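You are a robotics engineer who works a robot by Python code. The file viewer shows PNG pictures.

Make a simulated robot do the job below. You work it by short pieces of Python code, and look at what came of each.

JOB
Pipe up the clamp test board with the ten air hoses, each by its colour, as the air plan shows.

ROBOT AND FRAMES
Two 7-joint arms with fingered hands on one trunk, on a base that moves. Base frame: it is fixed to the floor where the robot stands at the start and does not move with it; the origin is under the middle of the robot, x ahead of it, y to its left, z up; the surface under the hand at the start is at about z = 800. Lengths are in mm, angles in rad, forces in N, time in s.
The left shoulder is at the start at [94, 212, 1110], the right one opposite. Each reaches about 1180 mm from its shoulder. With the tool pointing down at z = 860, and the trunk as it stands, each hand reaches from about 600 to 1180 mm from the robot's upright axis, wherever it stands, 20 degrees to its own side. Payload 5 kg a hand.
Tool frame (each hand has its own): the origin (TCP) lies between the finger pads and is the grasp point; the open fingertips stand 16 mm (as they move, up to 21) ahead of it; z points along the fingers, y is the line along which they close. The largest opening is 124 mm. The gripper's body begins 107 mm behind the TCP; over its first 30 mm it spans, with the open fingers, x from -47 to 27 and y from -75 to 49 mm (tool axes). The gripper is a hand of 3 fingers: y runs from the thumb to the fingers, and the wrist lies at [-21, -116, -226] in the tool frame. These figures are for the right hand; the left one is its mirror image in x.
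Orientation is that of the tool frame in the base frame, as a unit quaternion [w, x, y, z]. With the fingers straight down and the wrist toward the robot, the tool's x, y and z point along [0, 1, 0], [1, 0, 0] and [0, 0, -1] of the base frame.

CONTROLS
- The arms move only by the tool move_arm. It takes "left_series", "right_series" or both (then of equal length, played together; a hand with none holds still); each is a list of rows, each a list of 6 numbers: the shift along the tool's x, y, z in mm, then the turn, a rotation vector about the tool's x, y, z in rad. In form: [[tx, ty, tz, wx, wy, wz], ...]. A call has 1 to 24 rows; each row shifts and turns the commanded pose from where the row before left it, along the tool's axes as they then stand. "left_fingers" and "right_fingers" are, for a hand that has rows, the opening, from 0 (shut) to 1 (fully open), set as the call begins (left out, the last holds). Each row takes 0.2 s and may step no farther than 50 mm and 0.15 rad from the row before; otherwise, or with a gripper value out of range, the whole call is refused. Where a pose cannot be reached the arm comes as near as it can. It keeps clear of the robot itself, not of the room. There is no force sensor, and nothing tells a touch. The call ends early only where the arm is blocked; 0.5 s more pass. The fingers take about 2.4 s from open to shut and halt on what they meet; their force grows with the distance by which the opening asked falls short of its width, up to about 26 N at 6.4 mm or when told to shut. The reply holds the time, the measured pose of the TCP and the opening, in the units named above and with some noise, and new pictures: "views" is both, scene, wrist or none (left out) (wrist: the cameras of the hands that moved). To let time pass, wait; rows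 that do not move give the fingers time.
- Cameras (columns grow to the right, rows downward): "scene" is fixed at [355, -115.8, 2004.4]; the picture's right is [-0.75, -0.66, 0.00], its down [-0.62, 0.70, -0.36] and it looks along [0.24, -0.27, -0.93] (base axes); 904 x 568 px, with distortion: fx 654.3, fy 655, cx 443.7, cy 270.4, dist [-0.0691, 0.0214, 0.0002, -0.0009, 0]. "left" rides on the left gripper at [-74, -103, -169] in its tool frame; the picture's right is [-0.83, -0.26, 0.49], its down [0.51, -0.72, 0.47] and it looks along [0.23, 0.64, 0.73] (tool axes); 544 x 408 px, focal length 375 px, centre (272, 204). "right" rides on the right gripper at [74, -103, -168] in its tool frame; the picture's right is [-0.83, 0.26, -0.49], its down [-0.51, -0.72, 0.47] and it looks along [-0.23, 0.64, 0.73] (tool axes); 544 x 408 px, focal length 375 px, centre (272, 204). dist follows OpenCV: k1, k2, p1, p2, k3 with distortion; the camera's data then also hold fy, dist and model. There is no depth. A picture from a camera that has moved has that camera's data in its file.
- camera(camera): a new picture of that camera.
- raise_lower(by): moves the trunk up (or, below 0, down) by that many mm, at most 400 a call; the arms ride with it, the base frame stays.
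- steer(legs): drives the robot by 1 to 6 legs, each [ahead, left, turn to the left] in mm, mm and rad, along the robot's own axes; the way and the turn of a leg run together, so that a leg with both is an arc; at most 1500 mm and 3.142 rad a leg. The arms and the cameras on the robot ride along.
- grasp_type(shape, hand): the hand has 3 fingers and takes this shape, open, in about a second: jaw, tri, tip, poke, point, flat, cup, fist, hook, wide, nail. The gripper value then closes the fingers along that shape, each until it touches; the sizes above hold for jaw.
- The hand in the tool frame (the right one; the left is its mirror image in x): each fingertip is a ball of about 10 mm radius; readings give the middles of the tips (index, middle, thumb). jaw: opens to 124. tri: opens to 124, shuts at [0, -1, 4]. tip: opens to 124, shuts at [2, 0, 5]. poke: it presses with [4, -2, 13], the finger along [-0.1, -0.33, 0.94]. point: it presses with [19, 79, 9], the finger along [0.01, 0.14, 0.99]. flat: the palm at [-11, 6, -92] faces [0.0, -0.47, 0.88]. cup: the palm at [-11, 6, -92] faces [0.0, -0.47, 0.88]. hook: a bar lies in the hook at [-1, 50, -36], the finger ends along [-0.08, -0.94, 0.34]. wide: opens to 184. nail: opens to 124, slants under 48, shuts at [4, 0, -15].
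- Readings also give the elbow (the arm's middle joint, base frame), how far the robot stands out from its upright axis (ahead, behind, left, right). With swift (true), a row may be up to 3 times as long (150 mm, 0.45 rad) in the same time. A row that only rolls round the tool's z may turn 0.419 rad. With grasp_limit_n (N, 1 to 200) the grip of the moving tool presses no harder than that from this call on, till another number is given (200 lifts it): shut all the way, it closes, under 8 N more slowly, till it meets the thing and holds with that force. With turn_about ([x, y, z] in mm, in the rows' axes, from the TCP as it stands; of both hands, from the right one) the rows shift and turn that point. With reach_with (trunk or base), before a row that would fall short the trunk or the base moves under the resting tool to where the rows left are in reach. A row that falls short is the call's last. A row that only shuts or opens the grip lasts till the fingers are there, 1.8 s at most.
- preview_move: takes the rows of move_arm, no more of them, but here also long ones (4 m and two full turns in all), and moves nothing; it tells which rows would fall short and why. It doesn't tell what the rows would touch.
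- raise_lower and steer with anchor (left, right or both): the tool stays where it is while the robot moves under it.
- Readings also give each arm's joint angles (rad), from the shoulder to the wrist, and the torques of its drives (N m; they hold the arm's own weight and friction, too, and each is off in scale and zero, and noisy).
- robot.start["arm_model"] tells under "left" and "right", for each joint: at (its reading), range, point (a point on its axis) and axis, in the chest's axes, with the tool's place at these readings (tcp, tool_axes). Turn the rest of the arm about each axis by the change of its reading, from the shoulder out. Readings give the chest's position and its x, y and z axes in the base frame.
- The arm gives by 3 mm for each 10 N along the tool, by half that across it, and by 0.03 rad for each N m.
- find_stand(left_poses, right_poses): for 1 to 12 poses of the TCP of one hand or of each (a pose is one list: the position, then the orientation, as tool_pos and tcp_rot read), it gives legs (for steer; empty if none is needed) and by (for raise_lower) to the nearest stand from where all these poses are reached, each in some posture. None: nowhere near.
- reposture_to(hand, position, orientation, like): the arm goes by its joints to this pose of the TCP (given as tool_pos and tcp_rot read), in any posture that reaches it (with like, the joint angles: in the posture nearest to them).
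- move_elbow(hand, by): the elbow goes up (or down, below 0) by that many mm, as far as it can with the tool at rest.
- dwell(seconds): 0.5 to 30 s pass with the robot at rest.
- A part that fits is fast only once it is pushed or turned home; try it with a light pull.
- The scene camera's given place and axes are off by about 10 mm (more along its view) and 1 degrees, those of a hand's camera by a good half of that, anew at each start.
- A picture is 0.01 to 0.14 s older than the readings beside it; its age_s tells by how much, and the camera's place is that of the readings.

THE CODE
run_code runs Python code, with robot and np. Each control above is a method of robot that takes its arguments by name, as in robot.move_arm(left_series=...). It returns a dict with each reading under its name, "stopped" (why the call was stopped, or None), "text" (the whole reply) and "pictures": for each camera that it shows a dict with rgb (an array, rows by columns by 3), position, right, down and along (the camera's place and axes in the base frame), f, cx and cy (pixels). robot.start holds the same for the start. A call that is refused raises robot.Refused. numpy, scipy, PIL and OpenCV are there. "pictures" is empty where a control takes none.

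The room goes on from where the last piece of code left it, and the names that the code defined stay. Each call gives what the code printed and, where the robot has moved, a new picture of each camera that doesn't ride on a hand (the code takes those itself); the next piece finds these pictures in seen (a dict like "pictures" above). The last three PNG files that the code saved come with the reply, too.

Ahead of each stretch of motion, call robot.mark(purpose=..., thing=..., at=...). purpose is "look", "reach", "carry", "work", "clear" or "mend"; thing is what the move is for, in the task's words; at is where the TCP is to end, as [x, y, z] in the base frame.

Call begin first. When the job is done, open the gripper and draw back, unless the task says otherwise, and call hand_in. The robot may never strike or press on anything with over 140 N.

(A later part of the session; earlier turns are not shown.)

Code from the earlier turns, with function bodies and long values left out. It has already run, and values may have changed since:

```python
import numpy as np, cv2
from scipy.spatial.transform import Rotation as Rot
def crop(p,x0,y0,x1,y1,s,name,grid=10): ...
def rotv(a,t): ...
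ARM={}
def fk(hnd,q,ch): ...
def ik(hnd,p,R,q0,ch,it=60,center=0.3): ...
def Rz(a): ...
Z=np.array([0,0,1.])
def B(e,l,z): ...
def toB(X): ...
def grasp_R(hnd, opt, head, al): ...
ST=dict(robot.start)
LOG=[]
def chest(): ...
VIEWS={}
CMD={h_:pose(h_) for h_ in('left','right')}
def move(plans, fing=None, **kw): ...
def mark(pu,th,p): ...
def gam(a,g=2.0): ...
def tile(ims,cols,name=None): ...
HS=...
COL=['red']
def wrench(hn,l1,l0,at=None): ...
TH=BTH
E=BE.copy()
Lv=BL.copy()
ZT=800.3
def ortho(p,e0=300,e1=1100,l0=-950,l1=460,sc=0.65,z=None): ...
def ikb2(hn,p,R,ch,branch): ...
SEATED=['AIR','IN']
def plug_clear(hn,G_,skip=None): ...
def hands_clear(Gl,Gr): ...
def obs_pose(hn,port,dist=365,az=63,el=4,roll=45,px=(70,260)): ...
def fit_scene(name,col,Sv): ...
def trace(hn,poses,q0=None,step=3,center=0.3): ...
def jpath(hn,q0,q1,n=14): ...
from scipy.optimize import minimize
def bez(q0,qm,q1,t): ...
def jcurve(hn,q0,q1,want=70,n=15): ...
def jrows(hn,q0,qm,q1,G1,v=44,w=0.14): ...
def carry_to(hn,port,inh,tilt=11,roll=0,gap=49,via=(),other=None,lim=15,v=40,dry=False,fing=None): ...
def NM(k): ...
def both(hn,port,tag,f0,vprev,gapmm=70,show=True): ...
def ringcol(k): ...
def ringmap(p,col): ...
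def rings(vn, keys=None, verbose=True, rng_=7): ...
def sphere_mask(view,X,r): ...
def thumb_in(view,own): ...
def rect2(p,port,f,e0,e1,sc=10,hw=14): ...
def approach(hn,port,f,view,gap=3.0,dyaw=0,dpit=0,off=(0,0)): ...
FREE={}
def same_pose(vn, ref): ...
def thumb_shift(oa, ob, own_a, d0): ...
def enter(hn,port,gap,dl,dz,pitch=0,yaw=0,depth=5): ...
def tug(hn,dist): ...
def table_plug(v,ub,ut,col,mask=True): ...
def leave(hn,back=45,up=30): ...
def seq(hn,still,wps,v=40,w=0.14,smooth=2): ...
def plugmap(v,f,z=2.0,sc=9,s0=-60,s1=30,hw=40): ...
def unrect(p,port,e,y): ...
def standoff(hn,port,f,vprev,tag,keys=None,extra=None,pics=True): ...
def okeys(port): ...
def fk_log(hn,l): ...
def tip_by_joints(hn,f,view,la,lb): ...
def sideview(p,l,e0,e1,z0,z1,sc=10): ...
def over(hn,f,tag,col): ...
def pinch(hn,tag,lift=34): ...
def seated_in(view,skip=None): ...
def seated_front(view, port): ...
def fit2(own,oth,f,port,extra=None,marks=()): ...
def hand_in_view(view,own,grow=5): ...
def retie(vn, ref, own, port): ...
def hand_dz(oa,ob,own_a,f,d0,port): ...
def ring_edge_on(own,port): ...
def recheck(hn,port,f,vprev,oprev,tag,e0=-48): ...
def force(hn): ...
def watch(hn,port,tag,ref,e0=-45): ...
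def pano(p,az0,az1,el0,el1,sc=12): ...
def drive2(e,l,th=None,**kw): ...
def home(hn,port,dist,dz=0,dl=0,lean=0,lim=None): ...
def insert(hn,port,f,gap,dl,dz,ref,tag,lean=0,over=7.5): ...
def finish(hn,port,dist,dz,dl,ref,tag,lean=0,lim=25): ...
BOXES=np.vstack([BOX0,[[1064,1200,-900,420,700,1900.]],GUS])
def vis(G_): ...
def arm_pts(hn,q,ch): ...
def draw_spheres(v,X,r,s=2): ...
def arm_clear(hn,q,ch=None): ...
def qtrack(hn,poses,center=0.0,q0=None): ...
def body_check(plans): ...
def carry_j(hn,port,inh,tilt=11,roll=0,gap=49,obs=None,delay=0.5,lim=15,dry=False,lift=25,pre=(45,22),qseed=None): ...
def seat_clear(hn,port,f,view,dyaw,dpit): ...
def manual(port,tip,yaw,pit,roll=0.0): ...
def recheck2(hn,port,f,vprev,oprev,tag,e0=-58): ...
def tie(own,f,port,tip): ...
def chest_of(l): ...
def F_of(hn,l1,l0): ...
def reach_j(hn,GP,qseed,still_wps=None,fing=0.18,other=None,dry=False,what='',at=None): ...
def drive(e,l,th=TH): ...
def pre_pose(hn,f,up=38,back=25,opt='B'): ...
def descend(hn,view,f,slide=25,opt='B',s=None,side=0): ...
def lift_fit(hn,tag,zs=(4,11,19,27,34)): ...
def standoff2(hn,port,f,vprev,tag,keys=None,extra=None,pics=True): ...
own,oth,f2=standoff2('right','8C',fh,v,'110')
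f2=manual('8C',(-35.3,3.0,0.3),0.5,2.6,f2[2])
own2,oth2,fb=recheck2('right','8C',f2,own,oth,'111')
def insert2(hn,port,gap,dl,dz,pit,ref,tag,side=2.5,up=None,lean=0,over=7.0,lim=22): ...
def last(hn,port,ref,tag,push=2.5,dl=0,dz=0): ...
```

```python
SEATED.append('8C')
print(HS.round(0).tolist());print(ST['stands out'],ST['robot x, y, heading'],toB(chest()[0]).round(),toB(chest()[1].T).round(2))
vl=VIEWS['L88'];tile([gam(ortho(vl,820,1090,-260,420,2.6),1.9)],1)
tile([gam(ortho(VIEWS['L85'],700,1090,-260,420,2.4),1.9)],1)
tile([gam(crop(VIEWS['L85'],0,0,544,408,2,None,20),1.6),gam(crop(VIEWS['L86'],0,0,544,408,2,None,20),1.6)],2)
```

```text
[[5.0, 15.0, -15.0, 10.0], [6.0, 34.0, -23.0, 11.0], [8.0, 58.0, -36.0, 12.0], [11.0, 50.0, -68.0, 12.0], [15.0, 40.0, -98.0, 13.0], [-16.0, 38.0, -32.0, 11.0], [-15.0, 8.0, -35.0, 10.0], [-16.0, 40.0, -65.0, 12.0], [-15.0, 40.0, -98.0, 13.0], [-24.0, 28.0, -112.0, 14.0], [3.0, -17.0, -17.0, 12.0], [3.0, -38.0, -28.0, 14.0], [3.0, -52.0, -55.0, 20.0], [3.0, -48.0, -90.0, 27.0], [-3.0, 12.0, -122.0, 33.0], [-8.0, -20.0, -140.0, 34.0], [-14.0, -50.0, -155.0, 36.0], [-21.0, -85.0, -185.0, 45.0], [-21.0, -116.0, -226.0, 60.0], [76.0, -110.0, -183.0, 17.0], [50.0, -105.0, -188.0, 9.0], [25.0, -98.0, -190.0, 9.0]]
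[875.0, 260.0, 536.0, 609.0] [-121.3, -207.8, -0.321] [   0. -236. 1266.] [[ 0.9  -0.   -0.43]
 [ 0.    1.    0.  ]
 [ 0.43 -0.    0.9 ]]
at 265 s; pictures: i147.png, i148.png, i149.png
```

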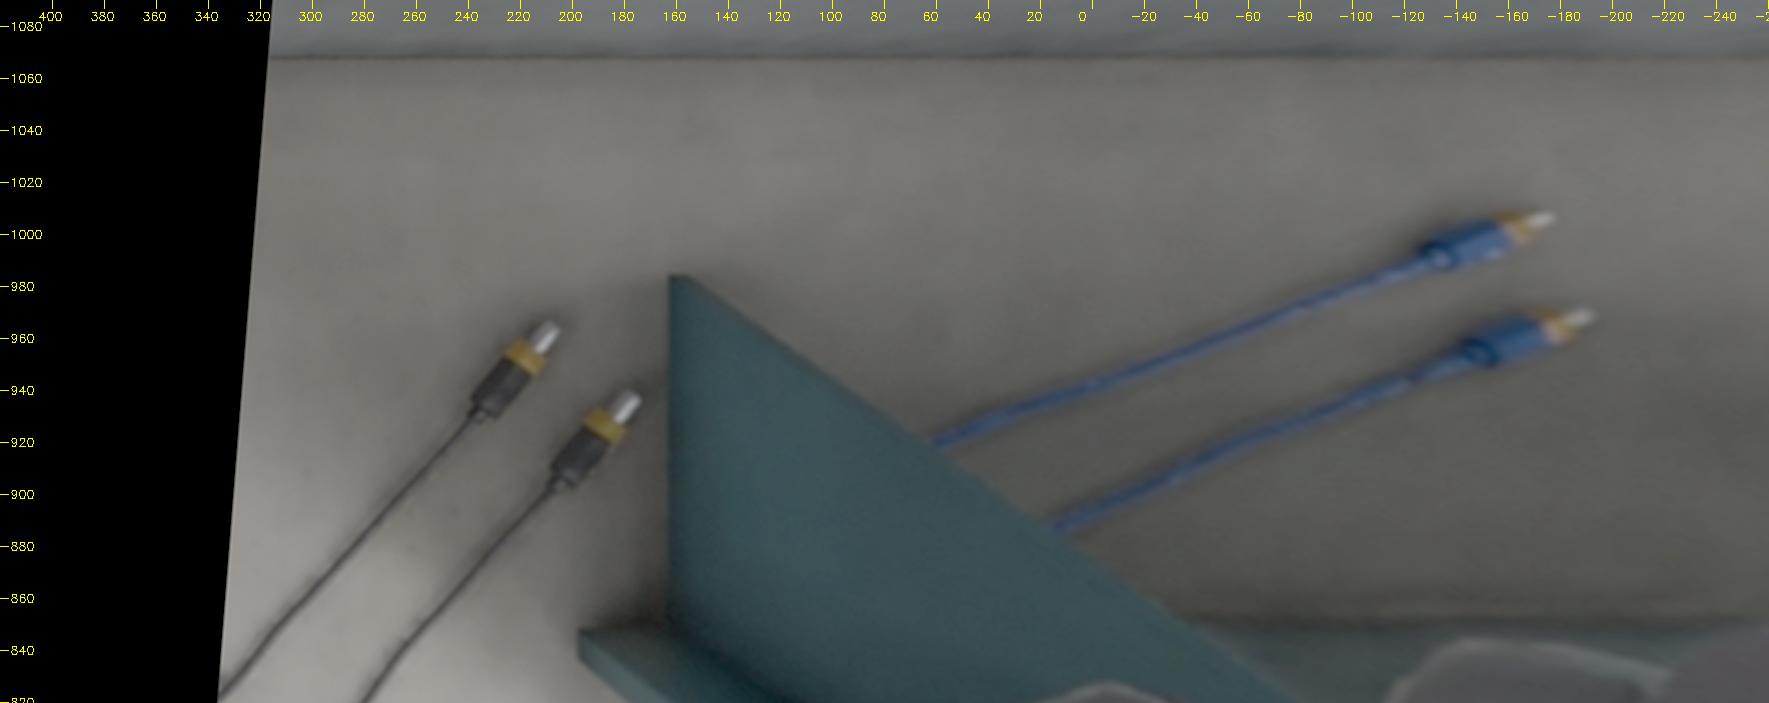

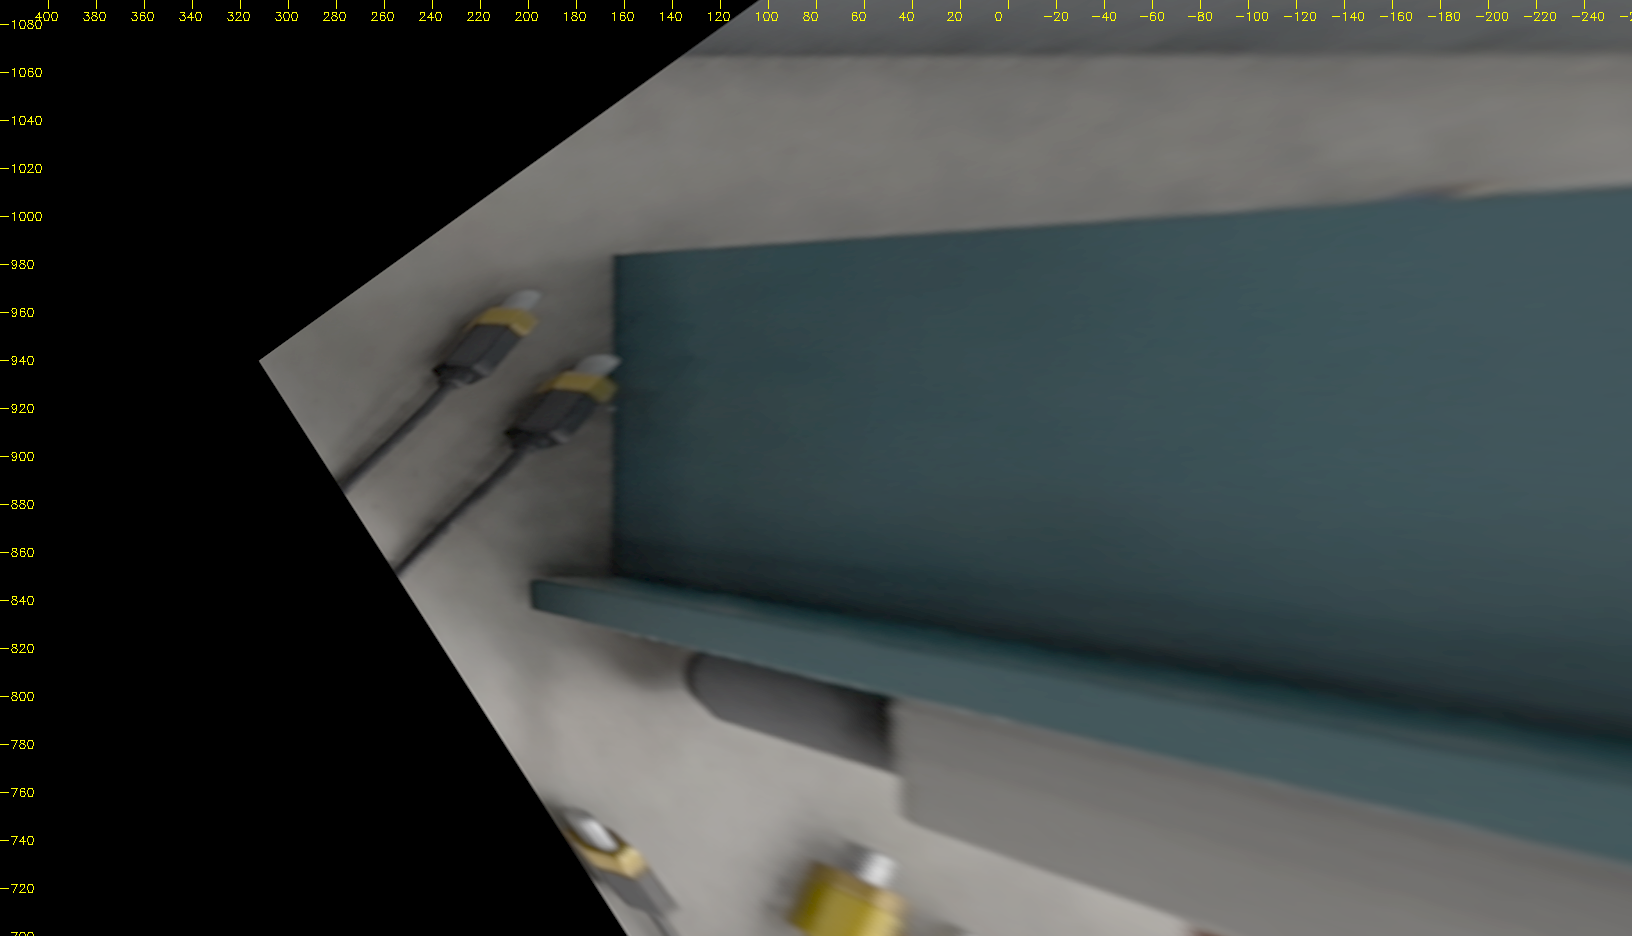

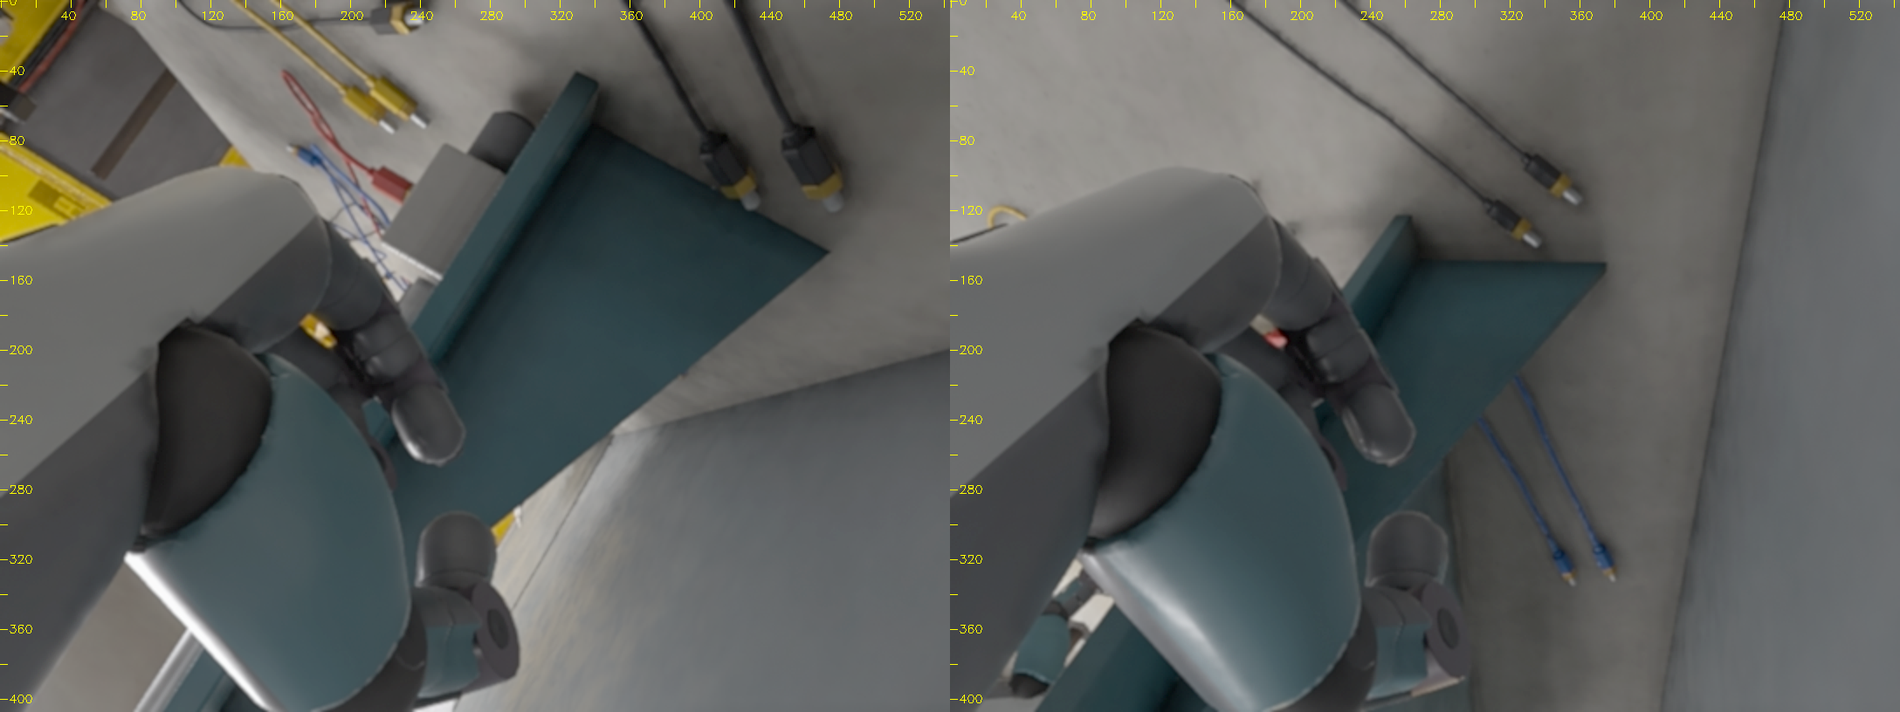

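```python
from scipy.optimize import least_squares
PK=np.array([[5,1,4,10],[7,9,-20,11],[10,22,-48,12],[13,36,-75,13],[15,40,-98,13],[-16,38,-32,11],[-15,8,-35,10],[-16,40,-65,12],[-15,40,-98,13],[-24,28,-112,14],[3,-17,-30,12],[3,-38,-28,14]]+HS[12:].tolist(),float)
PK[:,0]*=-1   # left hand
BX0=BOXES[:15].copy();BX0[0,1]=850;BX0[14]=[1067,1200,-900,1500,0,1900]
def dist_env(b,r):
    D=np.maximum(np.maximum(BX0[None,:,0::2]-b[:,None],b[:,None]-BX0[None,:,1::2]),0);D=np.linalg.norm(D,axis=2)
    n=np.array([1,0.369])/np.hypot(1,0.369);dp=np.maximum((b[:,0]-985)*n[0]+(b[:,2]-803)*n[1],0);dp=np.where(b[:,0]<846,np.maximum(dp,846-b[:,0]),dp)
    dl=np.maximum(np.abs(b[:,1]-159)-7,0);Db=np.hypot(dp,dl)
    return np.c_[D[:,:14].min(1),D[:,14],Db]-r[:,None]
c0,R0c=chest();x_,y_,t_=ST['robot x, y, heading'];CREL=(Rz(-t_)@(c0-np.array([x_,y_,0])),Rz(-t_)@R0c)
def ch_base(e,l,hd,dz=0): Rb=Rz(TH+np.radians(hd));return B(e,l,dz)+Rb@CREL[0],Rb@CREL[1]
def poke_eval(q,ch):
    p,R,pts,axs=fk('left',q,ch);X=p+PK[:,:3]@R.T;A,ra=arm_pts('left',q,ch);b=toB(np.vstack([X,A]));r=np.r_[PK[:,3],ra]
    return p,R,pts,b,r,dist_env(b,r)
lo_,hi_=ARM['left']['rng'].T
def poke_opt(keys,ch,q0,want=34,ws=9,nfev=40):
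    N=len(keys)
    def one(q,k):
        p,R,pts,b,r,D=poke_eval(q,ch);tol=np.array(k[3:6] if len(k)>3 else (1,1,.5))
        return np.r_[(b[0]-np.array(k[:3]))/tol,np.maximum(want-D,0).ravel()*0.5,np.maximum(16-(b[1:12,2]-r[1:12]-ZT),0),np.maximum(0.35-np.minimum(q-lo_,hi_-q),0)*60,max(0,R[2,2]+0.86)*100,(pts[3][2]-1150)/60]
    def res(x):
        Q=x.reshape(N,7);return np.concatenate([one(Q[i],keys[i]) for i in range(N)]+[np.diff(Q,axis=0).ravel()*ws])
    def jac(x):
        Q=x.reshape(N,7);blocks=[]
        for i in range(N):
            f0=one(Q[i],keys[i]);blocks.append(np.stack([(one(Q[i]+np.eye(7)[j]*1e-4,keys[i])-f0)/1e-4 for j in range(7)],1))
        from scipy.linalg import block_diag
        return np.vstack([block_diag(*blocks),(np.eye(7*N,k=7)-np.eye(7*N))[:7*(N-1)]*ws])
    s=least_squares(res,np.array(q0).ravel(),jac=jac,max_nfev=nfev);return s.x.reshape(N,7),s.cost
def poke_show(Q,ch):
    for q in Q:
        p,R,pts,b,r,D=poke_eval(q,ch);print(b[0].round(),'clr board/panel/brace',D.min(0).round(),D.argmin(0),'z',toB(R[:,2]).round(2),'y',toB(R[:,1]).round(2),'q',q.round(2),'elb',toB(pts[3]).round(),'wr',toB(pts[5]).round())
KEYS=[(912,18,810.3,4,15,.5),(945,50,810.3,15,15,.5),(985,90,810.3,15,10,.5),(1015,128,810.3,15,3,.5),(1025,160,810.3,10,1,.5),(1025,200,810.3,10,1,.5),(1020,260,810.3,15,1,.5),(1005,365,810.3,15,1,.5)]
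import time;RES={}
for bs in((330,810,-70),(450,820,-80),(330,810,-45)):
    ch=ch_base(*bs);t0=time.time();q0=[]
    for k in KEYS:
        R=grasp_R('left','B',TH+np.radians(180-25),0);q0.append(ik('left',B(*k[:3]),R,q0[-1] if q0 else np.array([1.6,0.6,-1.2,1.0,-0.5,1.2,-1.5]),ch)[0])
    Q,c=poke_opt(KEYS,ch,q0);RES[bs]=Q;print(bs,round(c,1),round(time.time()-t0,1));poke_show(Q,ch)
```

```text
(330, 810, -70) 982.3 4.5
[929.  27. 811.] clr board/panel/brace [30. 32. 29.] [19 35 40] z [-0.45  0.13 -0.88] y [ 0.65 -0.63 -0.43] q [ 2.02  0.53 -2.17  0.88 -1.17  0.85 -2.31] elb [ 901.  489. 1237.] wr [ 972.   90. 1059.]
[939.  43. 811.] clr board/panel/brace [29. 31. 31.] [19  9 40] z [-0.4   0.2  -0.89] y [ 0.65 -0.62 -0.44] q [ 2.03  0.53 -2.17  0.88 -1.22  0.91 -2.32] elb [ 901.  489. 1241.] wr [ 972.   89. 1064.]
[942.  72. 811.] clr board/panel/brace [28. 30. 31.] [19  9 40] z [-0.39  0.31 -0.87] y [ 0.66 -0.57 -0.49] q [ 2.02  0.54 -2.13  0.89 -1.28  1.04 -2.31] elb [ 904.  492. 1239.] wr [ 971.   88. 1068.]
[945. 101. 812.] clr board/panel/brace [27. 28. 27.] [19  9 12] z [-0.37  0.41 -0.83] y [ 0.67 -0.5  -0.55] q [ 1.97  0.55 -2.01  0.88 -1.41  1.21 -2.3 ] elb [ 907.  496. 1223.] wr [ 969.   86. 1069.]
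[1014.  153.  813.] clr board/panel/brace [20. 15. 15.] [19  5 12] z [ 0.13  0.63 -0.76] y [ 0.32 -0.76 -0.57] q [ 1.89  0.61 -1.82  0.94 -1.78  1.31 -2.9 ] elb [ 923.  520. 1198.] wr [ 970.  100. 1063.]
[1002.  203.  811.] clr board/panel/brace [34. 24. 23.] [19  5  2] z [ 0.13  0.14 -0.98] y [ 0.43 -0.9  -0.08] q [ 1.08  0.84 -0.62  1.6  -2.57  1.3  -2.66] elb [ 949.  726. 1004.] wr [ 946.  286. 1050.]
[984. 260. 810.] clr board/panel/brace [64. 33. 34.] [19 43  4] z [ 0.06  0.25 -0.97] y [ 0.46 -0.87 -0.19] q [ 0.99  0.85 -0.52  1.69 -2.53  1.46 -2.65] elb [947. 754. 993.] wr [ 939.  316. 1059.]
[985. 365. 810.] clr board/panel/brace [129.  33. 114.] [19 47  4] z [ 0.05  0.41 -0.91] y [ 0.51 -0.79 -0.33] q [ 0.82  0.91 -0.37  1.84 -2.52  1.66 -2.65] elb [949. 812. 988.] wr [ 936.  375. 1064.]
(450, 820, -80) 1424.5 3.9
[929.  -5. 812.] clr board/panel/brace [34. 25. 20.] [19 43 42] z [-0.47  0.25 -0.85] y [ 0.81 -0.27 -0.52] q [ 2.06  0.5  -2.25  0.87 -1.2   1.15 -1.82] elb [ 947.  397. 1252.] wr [ 951.   -6. 1069.]
[937.   6. 811.] clr board/panel/brace [33. 25. 20.] [19 43 42] z [-0.43  0.3  -0.85] y [ 0.81 -0.28 -0.51] q [ 2.05  0.5  -2.24  0.87 -1.23  1.2  -1.86] elb [ 947.  397. 1251.] wr [ 952.   -7. 1069.]
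[940.  14. 811.] clr board/panel/brace [30. 23. 16.] [19 43 42] z [-0.41  0.38 -0.83] y [ 0.81 -0.27 -0.53] q [ 1.95  0.51 -1.99  0.8  -1.44  1.37 -1.91] elb [ 947.  399. 1214.] wr [ 952.  -19. 1068.]
[940.  91. 812.] clr board/panel/brace [26. 19. 20.] [19 43 40] z [-0.37  0.34 -0.87] y [ 0.6  -0.62 -0.5 ] q [ 1.15  0.51 -0.32  1.32 -2.58  1.78 -2.39] elb [943. 533. 957.] wr [ 974.  105. 1068.]
[1006.  163.  812.] clr board/panel/brace [84. 23. 13.] [19  5  0] z [ 0.11 -0.29 -0.95] y [ 0.31 -0.9   0.31] q [ 0.54  0.57  0.04  1.89 -2.84  1.03 -2.8 ] elb [937. 764. 860.] wr [969. 343. 994.]
[951. 204. 811.] clr board/panel/brace [91. 31. 28.] [11 36  0] z [-0.27 -0.43 -0.86] y [ 0.53 -0.81  0.24] q [ 0.37  0.5   0.18  1.98 -2.59  0.93 -2.58] elb [901. 827. 839.] wr [973. 409. 968.]
[944. 260. 810.] clr board/panel/brace [103.  33.  74.] [ 0 36  5] z [-0.26 -0.37 -0.89] y [ 0.47 -0.86  0.22] q [ 0.26  0.54  0.23  2.08 -2.53  0.98 -2.64] elb [912. 875. 852.] wr [971. 454. 980.]
[960. 365. 810.] clr board/panel/brace [190.  32. 178.] [ 0 36  5] z [-0.18 -0.32 -0.93] y [ 0.46 -0.86  0.21] q [-0.    0.57  0.39  2.24 -2.52  0.96 -2.65] elb [910. 976. 887.] wr [971. 550. 991.]
(330, 810, -45) 1834.2 4.1
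[934.  73. 812.] clr board/panel/brace [33. 21. 17.] [19 35 26] z [-0.43  0.15 -0.89] y [ 0.61 -0.68 -0.41] q [ 1.82 -0.08 -1.75  0.36 -1.41  1.05 -2.66] elb [ 804.  531. 1160.] wr [ 979.  136. 1059.]
[941.  74. 812.] clr board/panel/brace [32. 21. 17.] [19 35 26] z [-0.4   0.16 -0.9 ] y [ 0.61 -0.68 -0.39] q [ 1.82 -0.08 -1.74  0.37 -1.45  1.05 -2.67] elb [ 805.  531. 1161.] wr [ 979.  136. 1060.]
[942.  75. 812.] clr board/panel/brace [32. 21. 17.] [19 35 26] z [-0.39  0.17 -0.9 ] y [ 0.61 -0.68 -0.39] q [ 1.82 -0.08 -1.71  0.37 -1.48  1.06 -2.66] elb [ 804.  531. 1159.] wr [ 979.  136. 1061.]
[943.  89. 812.] clr board/panel/brace [31. 23. 17.] [19 35 26] z [-0.39  0.22 -0.89] y [ 0.62 -0.65 -0.43] q [ 1.82 -0.09 -1.66  0.35 -1.56  1.13 -2.65] elb [ 801.  529. 1159.] wr [ 978.  134. 1065.]
[1007.  157.  814.] clr board/panel/brace [25.  9.  9.] [19  9 12] z [ 0.    0.5  -0.87] y [ 0.46 -0.77 -0.44] q [ 1.84 -0.01 -1.71  0.52 -1.82  1.22 -2.92] elb [ 834.  552. 1167.] wr [ 976.  144. 1071.]
[1006.  202.  811.] clr board/panel/brace [76. 24. 26.] [19  5  2] z [ 0.18 -0.04 -0.98] y [ 0.34 -0.94  0.1 ] q [ 1.49  0.47 -1.21  1.39 -2.51  0.95 -2.65] elb [ 935.  772. 1045.] wr [ 951.  329. 1029.]
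[996. 260. 810.] clr board/panel/brace [110.  34.  46.] [14  5  4] z [ 0.18  0.06 -0.98] y [ 0.36 -0.93  0.01] q [ 1.45  0.55 -1.18  1.52 -2.51  1.1  -2.65] elb [ 943.  808. 1040.] wr [ 938.  365. 1040.]
[994. 365. 810.] clr board/panel/brace [161.  33. 133.] [14 47  4] z [ 0.15  0.18 -0.97] y [ 0.41 -0.91 -0.1 ] q [ 1.34  0.68 -1.08  1.72 -2.51  1.28 -2.65] elb [ 947.  883. 1026.] wr [ 934.  441. 1051.]
at 265 s; pictures: none, as the robot has not moved
```

```python
def pokeR(yaw,te,tl):
    # yaw: wrist side turned from +l toward +e; te, tl: top of the hand leaning toward +e, +l (deg)
    R=grasp_R('left','B',TH+np.radians(180-yaw),0)
    return rotv(-E,np.radians(tl))@rotv(Lv,np.radians(te))@R
def pokeG(e,l,z,*a): R=pokeR(*a);return B(e,l,z)-R@PK[0,:3],R
KEYS=[(915,20,810.3,3,15,.5),(938,42,810.3,15,4,.5),(962,64,810.3,15,4,.5),(985,88,810.3,15,4,.5),(1003,112,810.3,15,2,.5),(1018,136,810.3,15,2,.5),(1025,160,810.3,10,1,.5),(1025,185,810.3,10,1,.5),(1022,220,810.3,10,1,.5),(1018,280,810.3,10,1,.5),(1005,365,810.3,10,1,.5)]
INI=[(45,5,0),(42,0,0),(38,-3,0),(28,-8,0),(15,-12,0),(5,-14,0),(0,-14,0),(0,-14,0),(0,-14,0),(0,-14,0),(0,-14,0)]
for bs in((330,810,-70),(380,830,-70)):
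    ch=ch_base(*bs);t0=time.time();q0=[]
    for k,a in zip(KEYS,INI):
        G=pokeG(*k[:3],*a);q0.append(ik('left',G[0],G[1],q0[-1] if q0 else np.array([2.0,0.5,-2.0,0.9,1.8,-1.0,0.8]),ch,center=0)[0])
    Q,c=poke_opt(KEYS,ch,q0,want=30,ws=14);RES[bs]=Q;print(bs,round(c,1),round(time.time()-t0,1));poke_show(Q,ch)
```

```text
(330, 810, -70) 1909.3 5.5
[924.  -4. 811.] clr board/panel/brace [23. 22. 20.] [19 25 19] z [ 0.08  0.06 -0.99] y [-0.41 -0.91 -0.09] q [ 1.91  0.51 -1.95  0.77  2.19 -0.74 -0.78] elb [ 893.  485. 1200.] wr [ 977.   76. 1051.]
[992.  45. 810.] clr board/panel/brace [38. 28. 25.] [42 24 19] z [ 0.51 -0.04 -0.86] y [-0.78 -0.45 -0.45] q [ 1.98  0.53 -2.05  0.84  2.01 -0.89 -1.36] elb [ 900.  489. 1224.] wr [ 974.   82. 1066.]
[984.  65. 810.] clr board/panel/brace [32. 30. 29.] [14 43 19] z [ 0.49 -0.01 -0.87] y [-0.8  -0.39 -0.45] q [ 2.    0.55 -2.08  0.88  2.04 -0.93 -1.39] elb [ 906.  495. 1232.] wr [ 973.   89. 1068.]
[984.  88. 810.] clr board/panel/brace [32. 29. 29.] [14 43 19] z [ 0.5   0.06 -0.87] y [-0.79 -0.39 -0.48] q [ 2.03  0.55 -2.14  0.92  2.06 -0.96 -1.33] elb [ 909.  498. 1243.] wr [ 971.   95. 1069.]
[992. 109. 811.] clr board/panel/brace [42. 27. 26.] [14 43 13] z [ 0.5   0.16 -0.85] y [-0.73 -0.44 -0.52] q [ 2.06  0.55 -2.21  0.94  2.05 -0.97 -1.2 ] elb [ 910.  498. 1253.] wr [ 974.  100. 1069.]
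[1010.  126.  812.] clr board/panel/brace [53. 23. 25.] [42 43 13] z [ 0.52  0.25 -0.81] y [-0.62 -0.55 -0.57] q [ 2.08  0.57 -2.24  0.98  1.95 -0.95 -0.98] elb [ 917.  506. 1260.] wr [ 977.  111. 1068.]
[1027.  156.  812.] clr board/panel/brace [52. 15. 22.] [19 43 34] z [ 0.48  0.39 -0.79] y [-0.34 -0.75 -0.57] q [ 2.13  0.62 -2.3   1.09  1.78 -0.9  -0.5 ] elb [ 933.  526. 1278.] wr [ 979.  140. 1066.]
[1028.  182.  812.] clr board/panel/brace [36. 10. 19.] [19 43 36] z [ 0.36  0.47 -0.81] y [-0.07 -0.85 -0.52] q [ 2.18  0.67 -2.36  1.2   1.67 -0.88 -0.07] elb [ 946.  546. 1294.] wr [ 978.  168. 1065.]
[1020.  220.  811.] clr board/panel/brace [19. 15. 19.] [19  5 14] z [ 0.26  0.45 -0.86] y [ 0.29 -0.88 -0.37] q [ 2.28  0.73 -2.48  1.44  1.37 -0.85  0.62] elb [ 963.  580. 1326.] wr [ 951.  225. 1060.]
[1004.  280.  810.] clr board/panel/brace [18.  6. 23.] [18 47 14] z [ 0.27  0.52 -0.81] y [ 0.57 -0.77 -0.3 ] q [ 2.24  0.81 -2.39  1.62  1.1  -1.16  1.04] elb [ 979.  606. 1310.] wr [ 896.  261. 1045.]
[931. 363. 810.] clr board/panel/brace [83. 13. 99.] [14 48 14] z [ 0.28  0.47 -0.84] y [ 0.57 -0.78 -0.25] q [ 1.06  0.97 -0.84  1.95  0.48 -1.77  0.73] elb [ 974.  773. 1034.] wr [ 821.  357. 1044.]
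(380, 830, -70) 2514.6 5.6
[926.  18. 810.] clr board/panel/brace [24. 25. 23.] [19 25 42] z [ 0.12  0.2  -0.97] y [-0.45 -0.86 -0.23] q [ 1.95  0.41 -2.05  0.74  2.19 -0.85 -0.7 ] elb [ 909.  472. 1212.] wr [ 975.   61. 1061.]
[1003.   42.  811.] clr board/panel/brace [37. 26. 15.] [42 24 19] z [ 0.5   0.15 -0.85] y [-0.64 -0.6  -0.48] q [ 1.98  0.39 -2.12  0.71  2.   -0.94 -1.05] elb [ 903.  466. 1221.] wr [ 978.   57. 1068.]
[964.  59. 810.] clr board/panel/brace [29. 27. 24.] [19 24 42] z [ 0.24  0.38 -0.9 ] y [-0.36 -0.82 -0.44] q [ 1.99  0.39 -2.14  0.73  2.06 -0.99 -0.57] elb [ 904.  466. 1225.] wr [ 976.   58. 1069.]
[964.  74. 811.] clr board/panel/brace [29. 27. 22.] [19 24 19] z [ 0.23  0.43 -0.87] y [-0.35 -0.8  -0.48] q [ 2.    0.39 -2.18  0.74  2.1  -1.02 -0.56] elb [ 903.  465. 1230.] wr [ 976.   59. 1069.]
[980. 109. 812.] clr board/panel/brace [32. 24. 24.] [14 43 19] z [ 0.48  0.22 -0.85] y [-0.76 -0.37 -0.53] q [ 2.05  0.44 -2.22  0.87  2.13 -1.07 -1.21] elb [ 923.  481. 1249.] wr [ 971.   79. 1068.]
[996. 120. 812.] clr board/panel/brace [41. 21. 24.] [14 43 13] z [ 0.53  0.22 -0.82] y [-0.71 -0.4  -0.58] q [ 2.07  0.47 -2.26  0.94  2.05 -1.02 -1.11] elb [ 932.  490. 1260.] wr [ 969.   92. 1068.]
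[1027.  155.  813.] clr board/panel/brace [53. 10. 19.] [19 43 19] z [ 0.5   0.4  -0.77] y [-0.38 -0.69 -0.61] q [ 2.16  0.51 -2.41  1.09  1.89 -0.9  -0.51] elb [ 949.  508. 1293.] wr [ 976.  129. 1065.]
[1026.  185.  811.] clr board/panel/brace [26. 12. 15.] [19 43 36] z [ 0.32  0.39 -0.86] y [ 0.09 -0.92 -0.38] q [ 2.33  0.54 -2.65  1.37  1.6  -0.65  0.42] elb [ 961.  534. 1355.] wr [ 966.  201. 1063.]
[1020.  221.  811.] clr board/panel/brace [16. 14. 17.] [19 47 14] z [ 0.29  0.4  -0.87] y [ 0.36 -0.89 -0.28] q [ 2.37  0.58 -2.66  1.53  1.28 -0.78  0.98] elb [ 971.  551. 1368.] wr [ 934.  240. 1054.]
[802. 281. 810.] clr board/panel/brace [24. 29. 54.] [ 7 48  8] z [ 0.37  0.4  -0.84] y [ 0.48 -0.85 -0.2 ] q [ 2.18  0.55 -2.29  1.92  0.98 -1.41  1.48] elb [ 958.  520. 1305.] wr [ 682.  298. 1039.]
[896. 363. 810.] clr board/panel/brace [58. 18. 91.] [22 48 22] z [ 0.19  0.56 -0.81] y [ 0.96 -0.26  0.04] q [ 2.18  0.57 -2.38  1.82  1.27 -1.71  2.03] elb [ 969.  531. 1301.] wr [ 746.  286. 1006.]
at 265 s; pictures: none, as the robot has not moved
```

```python
import itertools
EG=np.arange(905,1041,7.5);YG=np.arange(-30,61,7.5);TE=np.arange(-30,26,5.);TL=np.arange(-20,31,10.)
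Rs=np.array([toB(pokeR(y,a,b).T).T for y,a,b in itertools.product(YG,TE,TL)])   # tool axes in board frame (columns)
rel=np.einsum('nij,kj->nki',Rs,PK[:,:3]-PK[0,:3]);wi=18;fd=np.array([-.2,.92,.33])
stub=rel[:,wi][:,None]+np.array([70,125,160,195,230])[None,:,None]*fd;rel=np.concatenate([rel,stub],1);rr=np.r_[PK[:,3],52,62,76,79,72];rr[wi]=56
okz=(rel[:,1:12,2]+10-rr[1:12]).min(1)>10
LG=[15,40,65,90,115,140,165,190,215,240,270];CL=[]
for l in LG:
    c=[]
    for e in EG:
        b=(rel+np.array([e,l,810.3])).reshape(-1,3);D=dist_env(b,np.tile(rr,len(rel))).min(1).reshape(len(rel),-1).min(1);c.append(np.where(okz,D,-50))
    CL.append(np.array(c).reshape(len(EG),len(YG),len(TE),len(TL)));k=np.unravel_index(CL[-1].argmax(),CL[-1].shape);print(l,CL[-1].max().round(),EG[k[0]],YG[k[1]],TE[k[2]],TL[k[3]])
pen=lambda c:np.maximum(30-c,0)**2
V=pen(CL[0])+((EG-912)**2*2)[:,None,None,None];BK=[]
grids=[EG,YG,TE,TL];wts=[0.01,0.08,0.12,0.12]
for c in CL[1:]:
    bk=[]
    for ax,(g,w) in enumerate(zip(grids,wts)):
        M=np.moveaxis(V,ax,-1)[...,None,:]+w*(g[:,None]-g[None])**2;bk.append(np.moveaxis(M.argmin(-1),-1,ax));V=np.moveaxis(M.min(-1),-1,ax)
    V=V+pen(c);BK.append(bk)
k=list(np.unravel_index(V.argmin(),V.shape));out=[tuple(k)]
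for bk in BK[::-1]:
    for ax in(3,2,1,0): k[ax]=bk[ax][tuple(k)]
    out.append(tuple(k))
out=out[::-1]
for l,c,k in zip(LG,CL,out): print(l,'e',EG[k[0]],'yaw',YG[k[1]],'te',TE[k[2]],'tl',TL[k[3]],'clr',c[k].round())
```

```text
15 26.0 920.0 -30.0 25.0 0.0
40 26.0 920.0 -30.0 25.0 -10.0
65 27.0 1010.0 -7.5 -10.0 -20.0
90 28.0 995.0 60.0 -30.0 0.0
115 26.0 1025.0 30.0 -30.0 -10.0
140 25.0 1025.0 30.0 -30.0 -20.0
165 24.0 1025.0 7.5 -20.0 -20.0
190 26.0 1017.5 0.0 -15.0 20.0
215 39.0 980.0 -30.0 -5.0 20.0
240 58.0 965.0 -30.0 -5.0 20.0
270 86.0 927.5 -30.0 -10.0 20.0
15 e 912.5 yaw 15.0 te 5.0 tl -10.0 clr 22.0
40 e 995.0 yaw -7.5 te -5.0 tl -10.0 clr 26.0
65 e 1010.0 yaw -7.5 te -10.0 tl -20.0 clr 27.0
90 e 1025.0 yaw 7.5 te -20.0 tl 0.0 clr 24.0
115 e 1025.0 yaw 7.5 te -20.0 tl 0.0 clr 22.0
140 e 1017.5 yaw 0.0 te -15.0 tl 0.0 clr 22.0
165 e 1017.5 yaw -7.5 te -15.0 tl 10.0 clr 22.0
190 e 1017.5 yaw 0.0 te -15.0 tl 20.0 clr 26.0
215 e 1010.0 yaw 0.0 te -15.0 tl 20.0 clr 35.0
240 e 1010.0 yaw 0.0 te -15.0 tl 20.0 clr 35.0
270 e 1010.0 yaw 0.0 te -15.0 tl 20.0 clr 35.0
at 265 s; pictures: none, as the robot has not moved
```

```python
R00=toB(pokeR(0,0,0).T).T
def pk_R(P):   # board-frame rotation for rows (e,l,yaw,te,tl)
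    a=np.radians(P[:,2:5]);z=np.zeros(len(P))
    return (Rot.from_rotvec(np.c_[-a[:,2],z,z])*Rot.from_rotvec(np.c_[z,a[:,1],z])*Rot.from_rotvec(np.c_[z,z,-a[:,0]])).as_matrix()@R00
print(np.abs(pk_R(np.array([[0,0,30,-12,9.]]))[0]-toB(pokeR(30,-12,9).T).T).max())
def pk_D(P,z=810.3):
    rel=np.einsum('nij,kj->nki',pk_R(P),PK[:,:3]-PK[0,:3]);stub=rel[:,wi][:,None]+np.array([70,125,160,195,230])[None,:,None]*fd;rel=np.concatenate([rel,stub],1)
    b=rel+np.c_[P[:,0],P[:,1],np.broadcast_to(z,len(P))][:,None];D=dist_env(b.reshape(-1,3),np.tile(rr,len(P))).reshape(len(P),-1,3)
    return D,(b[:,1:12,2]-rr[1:12]).min(1)-ZT
def dens(K,m=6): t=np.linspace(0,len(K)-1,(len(K)-1)*m+1);return np.stack([np.interp(t,np.arange(len(K)),K[:,j]) for j in range(K.shape[1])],1)
def pk_cost(x):
    K=x.reshape(-1,5);D,zz=pk_D(dens(K));d=np.diff(K,axis=0)
    c=np.exp(-(np.clip(D,-5,None)-25)/3.5).sum()*0.6+(np.maximum(-5-D,0)).sum()*100+(np.maximum(14-zz,0)**2).sum()
    c+=(d[:,:2]**2).sum()*0.004+(d[:,2:]**2).sum()*0.012+(np.diff(d,axis=0)**2).sum()*0.01
    c+=(K[0,0]-(915.5-0.33*K[0,1]))**2*.5+np.maximum(20-K[0,1],0)**2*.08+(K[-1,1]-240)**2+(K[-1,0]-1012)**2*.1+(np.maximum(8-d[:,1],0)**2).sum()
    return c
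sols=[]
for K0 in ([[912,15,20,5,-10],[945,35,45,-12,-10],[975,60,60,-25,0],[995,90,60,-30,5],[1020,115,35,-28,10],[1022,140,10,-18,10],[1020,165,0,-15,10],[1017,195,0,-15,20],[1012,240,0,-15,20]],
           [[915,15,20,10,25],[945,35,15,5,25],[975,60,10,-3,25],[995,90,5,-8,25],[1015,115,0,-12,22],[1020,140,0,-15,20],[1020,165,0,-15,20],[1017,195,0,-15,20],[1012,240,0,-15,20]]):
    t0=time.time();s=minimize(pk_cost,np.array(K0,float).ravel(),method='L-BFGS-B',options=dict(maxiter=90,eps=1e-3,maxfun=6000));K=s.x.reshape(-1,5);sols.append(K);D,zz=pk_D(dens(K));print('cost',round(s.fun,1),'t',round(time.time()-t0,1),'min',D.min((0,1)).round(1))
    for i,k in enumerate(K): print(k.round(),D[max(0,i*6-3):i*6+3].min((0,1)).round(),D[i*6].argmin(0),zz[i*6].round())
```

```text
1.6653345369377348e-16
cost 291.2 t 9.2 min [21.  17.4 16.2]
[911.  18.  15.   5. -11.] [21. 20. 22.] [19 18 23] 22.0
[960.  40.  37. -14. -16.] [29. 17. 16.] [25 18 24] 19.0
[992.  66.  58. -27.  -6.] [33. 19. 19.] [24 18 24] 16.0
[1008.   88.   53.  -31.   -4.] [37. 27. 27.] [24 18 19] 15.0
[1018.  107.   36.  -30.  -10.] [54. 27. 26.] [24 18 13] 16.0
[1025.  129.   14.  -23.  -13.] [48. 26. 24.] [19 18 13] 17.0
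[1022.  162.   -2.  -15.   -5.] [52. 22. 24.] [19  5 14] 21.0
[1015.  203.   -7.  -13.    8.] [88. 23. 24.] [14  5  3] 20.0
[1011.  240.   -8.  -17.   15.] [112.  28.  37.] [14  5  3] 14.0
cost 311.9 t 8.9 min [16.3 14.4 15.2]
[908.  40.  34.   0.  11.] [16. 14. 15.] [ 4 18 17] 21.0
[966.  63.  50. -21.   5.] [23. 19. 21.] [ 4 18 19] 19.0
[998.  80.  52. -29.  -1.] [43. 28. 28.] [24 18 19] 16.0
[1015.   97.   41.  -30.   -6.] [55. 27. 28.] [24 18 19] 16.0
[1024.  117.   21.  -26.  -11.] [52. 26. 24.] [19 18 13] 17.0
[1025.  147.    3.  -18.   -8.] [51. 23. 22.] [19  5 13] 20.0
[1018.  184.   -6.  -13.    7.] [72. 22. 22.] [19  5  2] 22.0
[1012.  215.   -6.  -15.   15.] [111.  25.  26.] [14  5  3] 15.0
[1011.  240.   -4.  -17.   17.] [113.  31.  44.] [4 5 3] 14.0
at 265 s; pictures: none, as the robot has not moved
```

```python
KD=sols[0].copy();KD[1]=[957,40,36,-13,-13]
def in_cost(x):
    K=np.vstack([x.reshape(-1,6),np.r_[KD[0],810.3],]);P=dens(K);D,zz=pk_D(P,P[:,5]);d=np.diff(K,axis=0)
    c=np.exp(-(np.clip(D,-5,None)-28)/3.5).sum()*0.3+(np.maximum(-5-D,0)).sum()*100
    c+=(d[:,[0,1,5]]**2).sum()*0.003+(d[:,2:5]**2).sum()*0.03+(K[0,1]-300)**2+(K[-2,5]-850)**2*.1+((K[-2,:2]-KD[0,:2])**2).sum()*.1
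    return c
K0=np.array([[960,300,0,-12,0,960],[985,200,5,-12,0,960],[985,120,10,-12,0,950],[945,55,15,-3,-8,900],[913,20,15,4,-11,850]],float)
s=minimize(in_cost,K0.ravel(),method='L-BFGS-B',options=dict(maxiter=80,eps=1e-3,maxfun=5000));KI=np.vstack([s.x.reshape(-1,6),np.r_[KD[0],810.3]]);P=dens(KI);D,zz=pk_D(P,P[:,5])
for i,k in enumerate(KI): print(k.round(),D[max(0,i*6-3):i*6+3].min((0,1)).round(),D[i*6].argmin(0))
KO=np.array([[1005,300,-8,-17,15],[985,350,-8,-15,15],[930,362,-10,-10,15],[800,358,-20,0,10],[600,352,-30,0,10],[400,350,-40,0,10]],float)
KALL=np.vstack([KI[:-1],np.c_[np.vstack([KD,KO]),np.full(len(KD)+len(KO),810.3)]])
def kG(k): return pokeG(k[0],k[1],k[5],*k[2:5])
def sim_arm(K,ch,qs,m=3,verbose=False):
    q=qs;o=[]
    for k in dens(K,m):
        G=kG(k);q,err,mg,pts=ik('left',G[0],G[1],q,ch,it=14,center=0);p,R,pts,b,r,D=poke_eval(q,ch);o.append(np.r_[D[22:].min(0),mg,err,toB(pts[3]),q])
    o=np.array(o)
    if verbose:
        for k,a in zip(K,o[::m]): print(k.round(),'clr',a[:3].round(),'mg',a[3].round(2),'err',a[4].round(1),'elb',a[5:8].round(),a[8:].round(2))
    return o
for bs in((330,810,-70),(295,790,-90),(320,830,-105),(300,790,-80)):
    ch=ch_base(*bs);G=kG(KALL[0])
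    for seed in([1.5,0.9,-1.0,1.3,-1.5,1.2,-2.4],[1.9,0.9,-1.6,1.3,-1.2,1.0,-2.4],[2.3,0.8,-2.2,1.3,-0.8,0.8,-2.4]):
        for br in(1,-1):
            sd=np.array(seed);
            if br<0: sd[4]+=np.pi;sd[5]*=-1;sd[6]+=np.pi
            qs=ik('left',G[0],G[1],sd,ch,center=0)[0];o=sim_arm(KALL,ch,qs,m=2)
            if br==1: continue
            print(bs,'br',br,'elb0',o[0,5:8].round(),'min clr',o[:,:3].min(0).round(),o[:,:3].argmin(0),'mg',o[:,3].min().round(2),o[:,3].argmin(),'err',o[:,4].max().round(1),'elb at tip',o[10,5:8].round())
```

```text
[991. 300.  12. -17. -22. 970.] [78. 38. 46.] [14 18  4]
[991. 217.  13. -16. -22. 970.] [48. 33. 31.] [19 18  4]
[976. 139.  19. -14. -24. 958.] [34. 28. 27.] [19 18 19]
[948.  69.  22.  -8. -23. 918.] [29. 25. 24.] [24 18 19]
[914.  21.  20.   2. -13. 852.] [24. 23. 26.] [19 18 24]
[911.  18.  15.   5. -11. 810.] [21. 24. 22.] [19 18 23]
(330, 810, -70) br -1 elb0 [1022.  752. 1189.] min clr [ 35. -42.  13.] [12  0 12] mg 0.0 38 err 10.8 elb at tip [ 882.  510. 1095.]
(330, 810, -70) br -1 elb0 [1027.  751. 1270.] min clr [ 40. -47.  21.] [12  0 12] mg 0.0 38 err 60.1 elb at tip [ 899.  504. 1150.]
(330, 810, -70) br -1 elb0 [1009.  730. 1375.] min clr [ 36. -48.  23.] [12 27 12] mg 0.0 38 err 17.9 elb at tip [ 896.  487. 1202.]
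(295, 790, -90) br -1 elb0 [ 983.  751. 1298.] min clr [ 50. -10.  22.] [12 22 18] mg 0.0 36 err 107.7 elb at tip [ 914.  514. 1114.]
(295, 790, -90) br -1 elb0 [ 985.  756. 1250.] min clr [ 53. -10.  23.] [12 22 18] mg 0.0 36 err 51.7 elb at tip [ 925.  495. 1195.]
(295, 790, -90) br -1 elb0 [ 977.  753. 1170.] min clr [ 43. -10.  23.] [12 23 17] mg 0.0 0 err 78.2 elb at tip [ 912.  465. 1258.]
(320, 830, -105) br -1 elb0 [ 968.  727. 1388.] min clr [56. -7. 24.] [12 25 18] mg 0.0 36 err 68.9 elb at tip [ 932.  501. 1182.]
(320, 830, -105) br -1 elb0 [ 983.  756. 1241.] min clr [ 54. -11.  24.] [12 22 17] mg 0.0 35 err 70.5 elb at tip [ 929.  483. 1227.]
(320, 830, -105) br -1 elb0 [ 952.  731. 1082.] min clr [45. -9. 24.] [12 21 17] mg 0.0 3 err 823.9 elb at tip [ 918.  462. 1266.]
(300, 790, -80) br -1 elb0 [ 999.  756. 1230.] min clr [ 44. -22.  20.] [12  0 12] mg 0.0 36 err 34.8 elb at tip [ 898.  513. 1094.]
(300, 790, -80) br -1 elb0 [1000.  755. 1260.] min clr [ 49. -22.  23.] [12  0 18] mg 0.0 36 err 76.2 elb at tip [ 915.  502. 1169.]
(300, 790, -80) br -1 elb0 [ 997.  749. 1306.] min clr [ 42. -22.  23.] [12 24 17] mg 0.0 36 err 9.1 elb at tip [ 907.  477. 1233.]
at 265 s; pictures: none, as the robot has not moved
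```

```python
ZB=809.8
KB=np.array([[748,362,15,0,5,880],[745,364,15,0,5,ZB],[715,365,15,0,5,ZB],[640,282,18,0,5,ZB],[480,255,25,0,5,ZB],[410,222,25,0,5,ZB],[392,130,25,0,5,ZB],[400,138,25,0,5,860],[700,280,18,-8,-8,960]],float)
KO=np.array([[1000,300,-5,-15,12],[965,345,0,-12,10],[900,360,5,-8,8],[800,358,12,0,5],[600,354,25,0,5],[405,350,35,0,5]],float)
KI[0]=[975,300,12,-15,-18,975]
KALL=np.vstack([KB,KI[:-1],np.c_[np.vstack([KD,KO]),np.full(len(KD)+len(KO),ZB)]])
for bs in((260,785,-90),(260,770,-90),(275,810,-105)):
    ch=ch_base(*bs);G=kG(KALL[0])
    for seed in([1.0,1.0,-0.8,1.9,1.0,-1.4,0.3],[1.6,1.0,-1.5,1.9,1.3,-1.2,0.3],[2.1,0.9,-2.1,1.9,1.6,-1.0,0.3]):
        qs=ik('left',G[0],G[1],np.array(seed),ch,center=0)[0];o=sim_arm(KALL,ch,qs,m=3)
        print(bs,'elb0',o[0,5:8].round(),'min clr',o[:,:3].min(0).round(),(o[:,:3].argmin(0)/3).round(1),'mg',o[:,3].min().round(2),round(o[:,3].argmin()/3,1),'err',o[:,4].max().round(1),'elb at tip',o[14*3,5:8].round())
```

```text
(260, 785, -90) elb0 [ 925.  796. 1393.] min clr [38.  5. 18.] [15. 20. 15.] mg 0.0 28.0 err 9.1 elb at tip [ 885.  503. 1140.]
(260, 785, -90) elb0 [ 928.  841. 1336.] min clr [37.  5. 22.] [15. 20. 18.] mg 0.0 28.0 err 9.3 elb at tip [ 888.  484. 1206.]
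(260, 785, -90) elb0 [ 907.  907. 1196.] min clr [28.  5. 22.] [15.  20.3 18. ] mg 0.0 2.7 err 9.4 elb at tip [ 878.  461. 1250.]
(260, 770, -90) elb0 [ 921.  794. 1397.] min clr [43.  4. 22.] [15. 20. 18.] mg 0.0 27.7 err 33.7 elb at tip [ 895.  502. 1154.]
(260, 770, -90) elb0 [ 923.  838. 1343.] min clr [40.  4. 22.] [15. 20. 18.] mg 0.0 27.7 err 34.4 elb at tip [ 896.  481. 1218.]
(260, 770, -90) elb0 [ 899.  909. 1197.] min clr [32.  4. 22.] [15. 20. 18.] mg 0.0 2.7 err 34.9 elb at tip [ 886.  461. 1255.]
(275, 810, -105) elb0 [ 905.  780. 1417.] min clr [39.  7. 22.] [15.  14.7 18. ] mg 0.0 27.7 err 53.7 elb at tip [ 891.  480. 1217.]
(275, 810, -105) elb0 [ 908.  812. 1382.] min clr [32.  6. 22.] [15.  14.7 18. ] mg 0.0 27.3 err 53.9 elb at tip [ 884.  462. 1251.]
(275, 810, -105) elb0 [ 881.  913. 1197.] min clr [31.  6. 22.] [15.  14.7 18. ] mg 0.0 3.3 err 53.9 elb at tip [ 884.  461. 1252.]
at 265 s; pictures: none, as the robot has not moved
```

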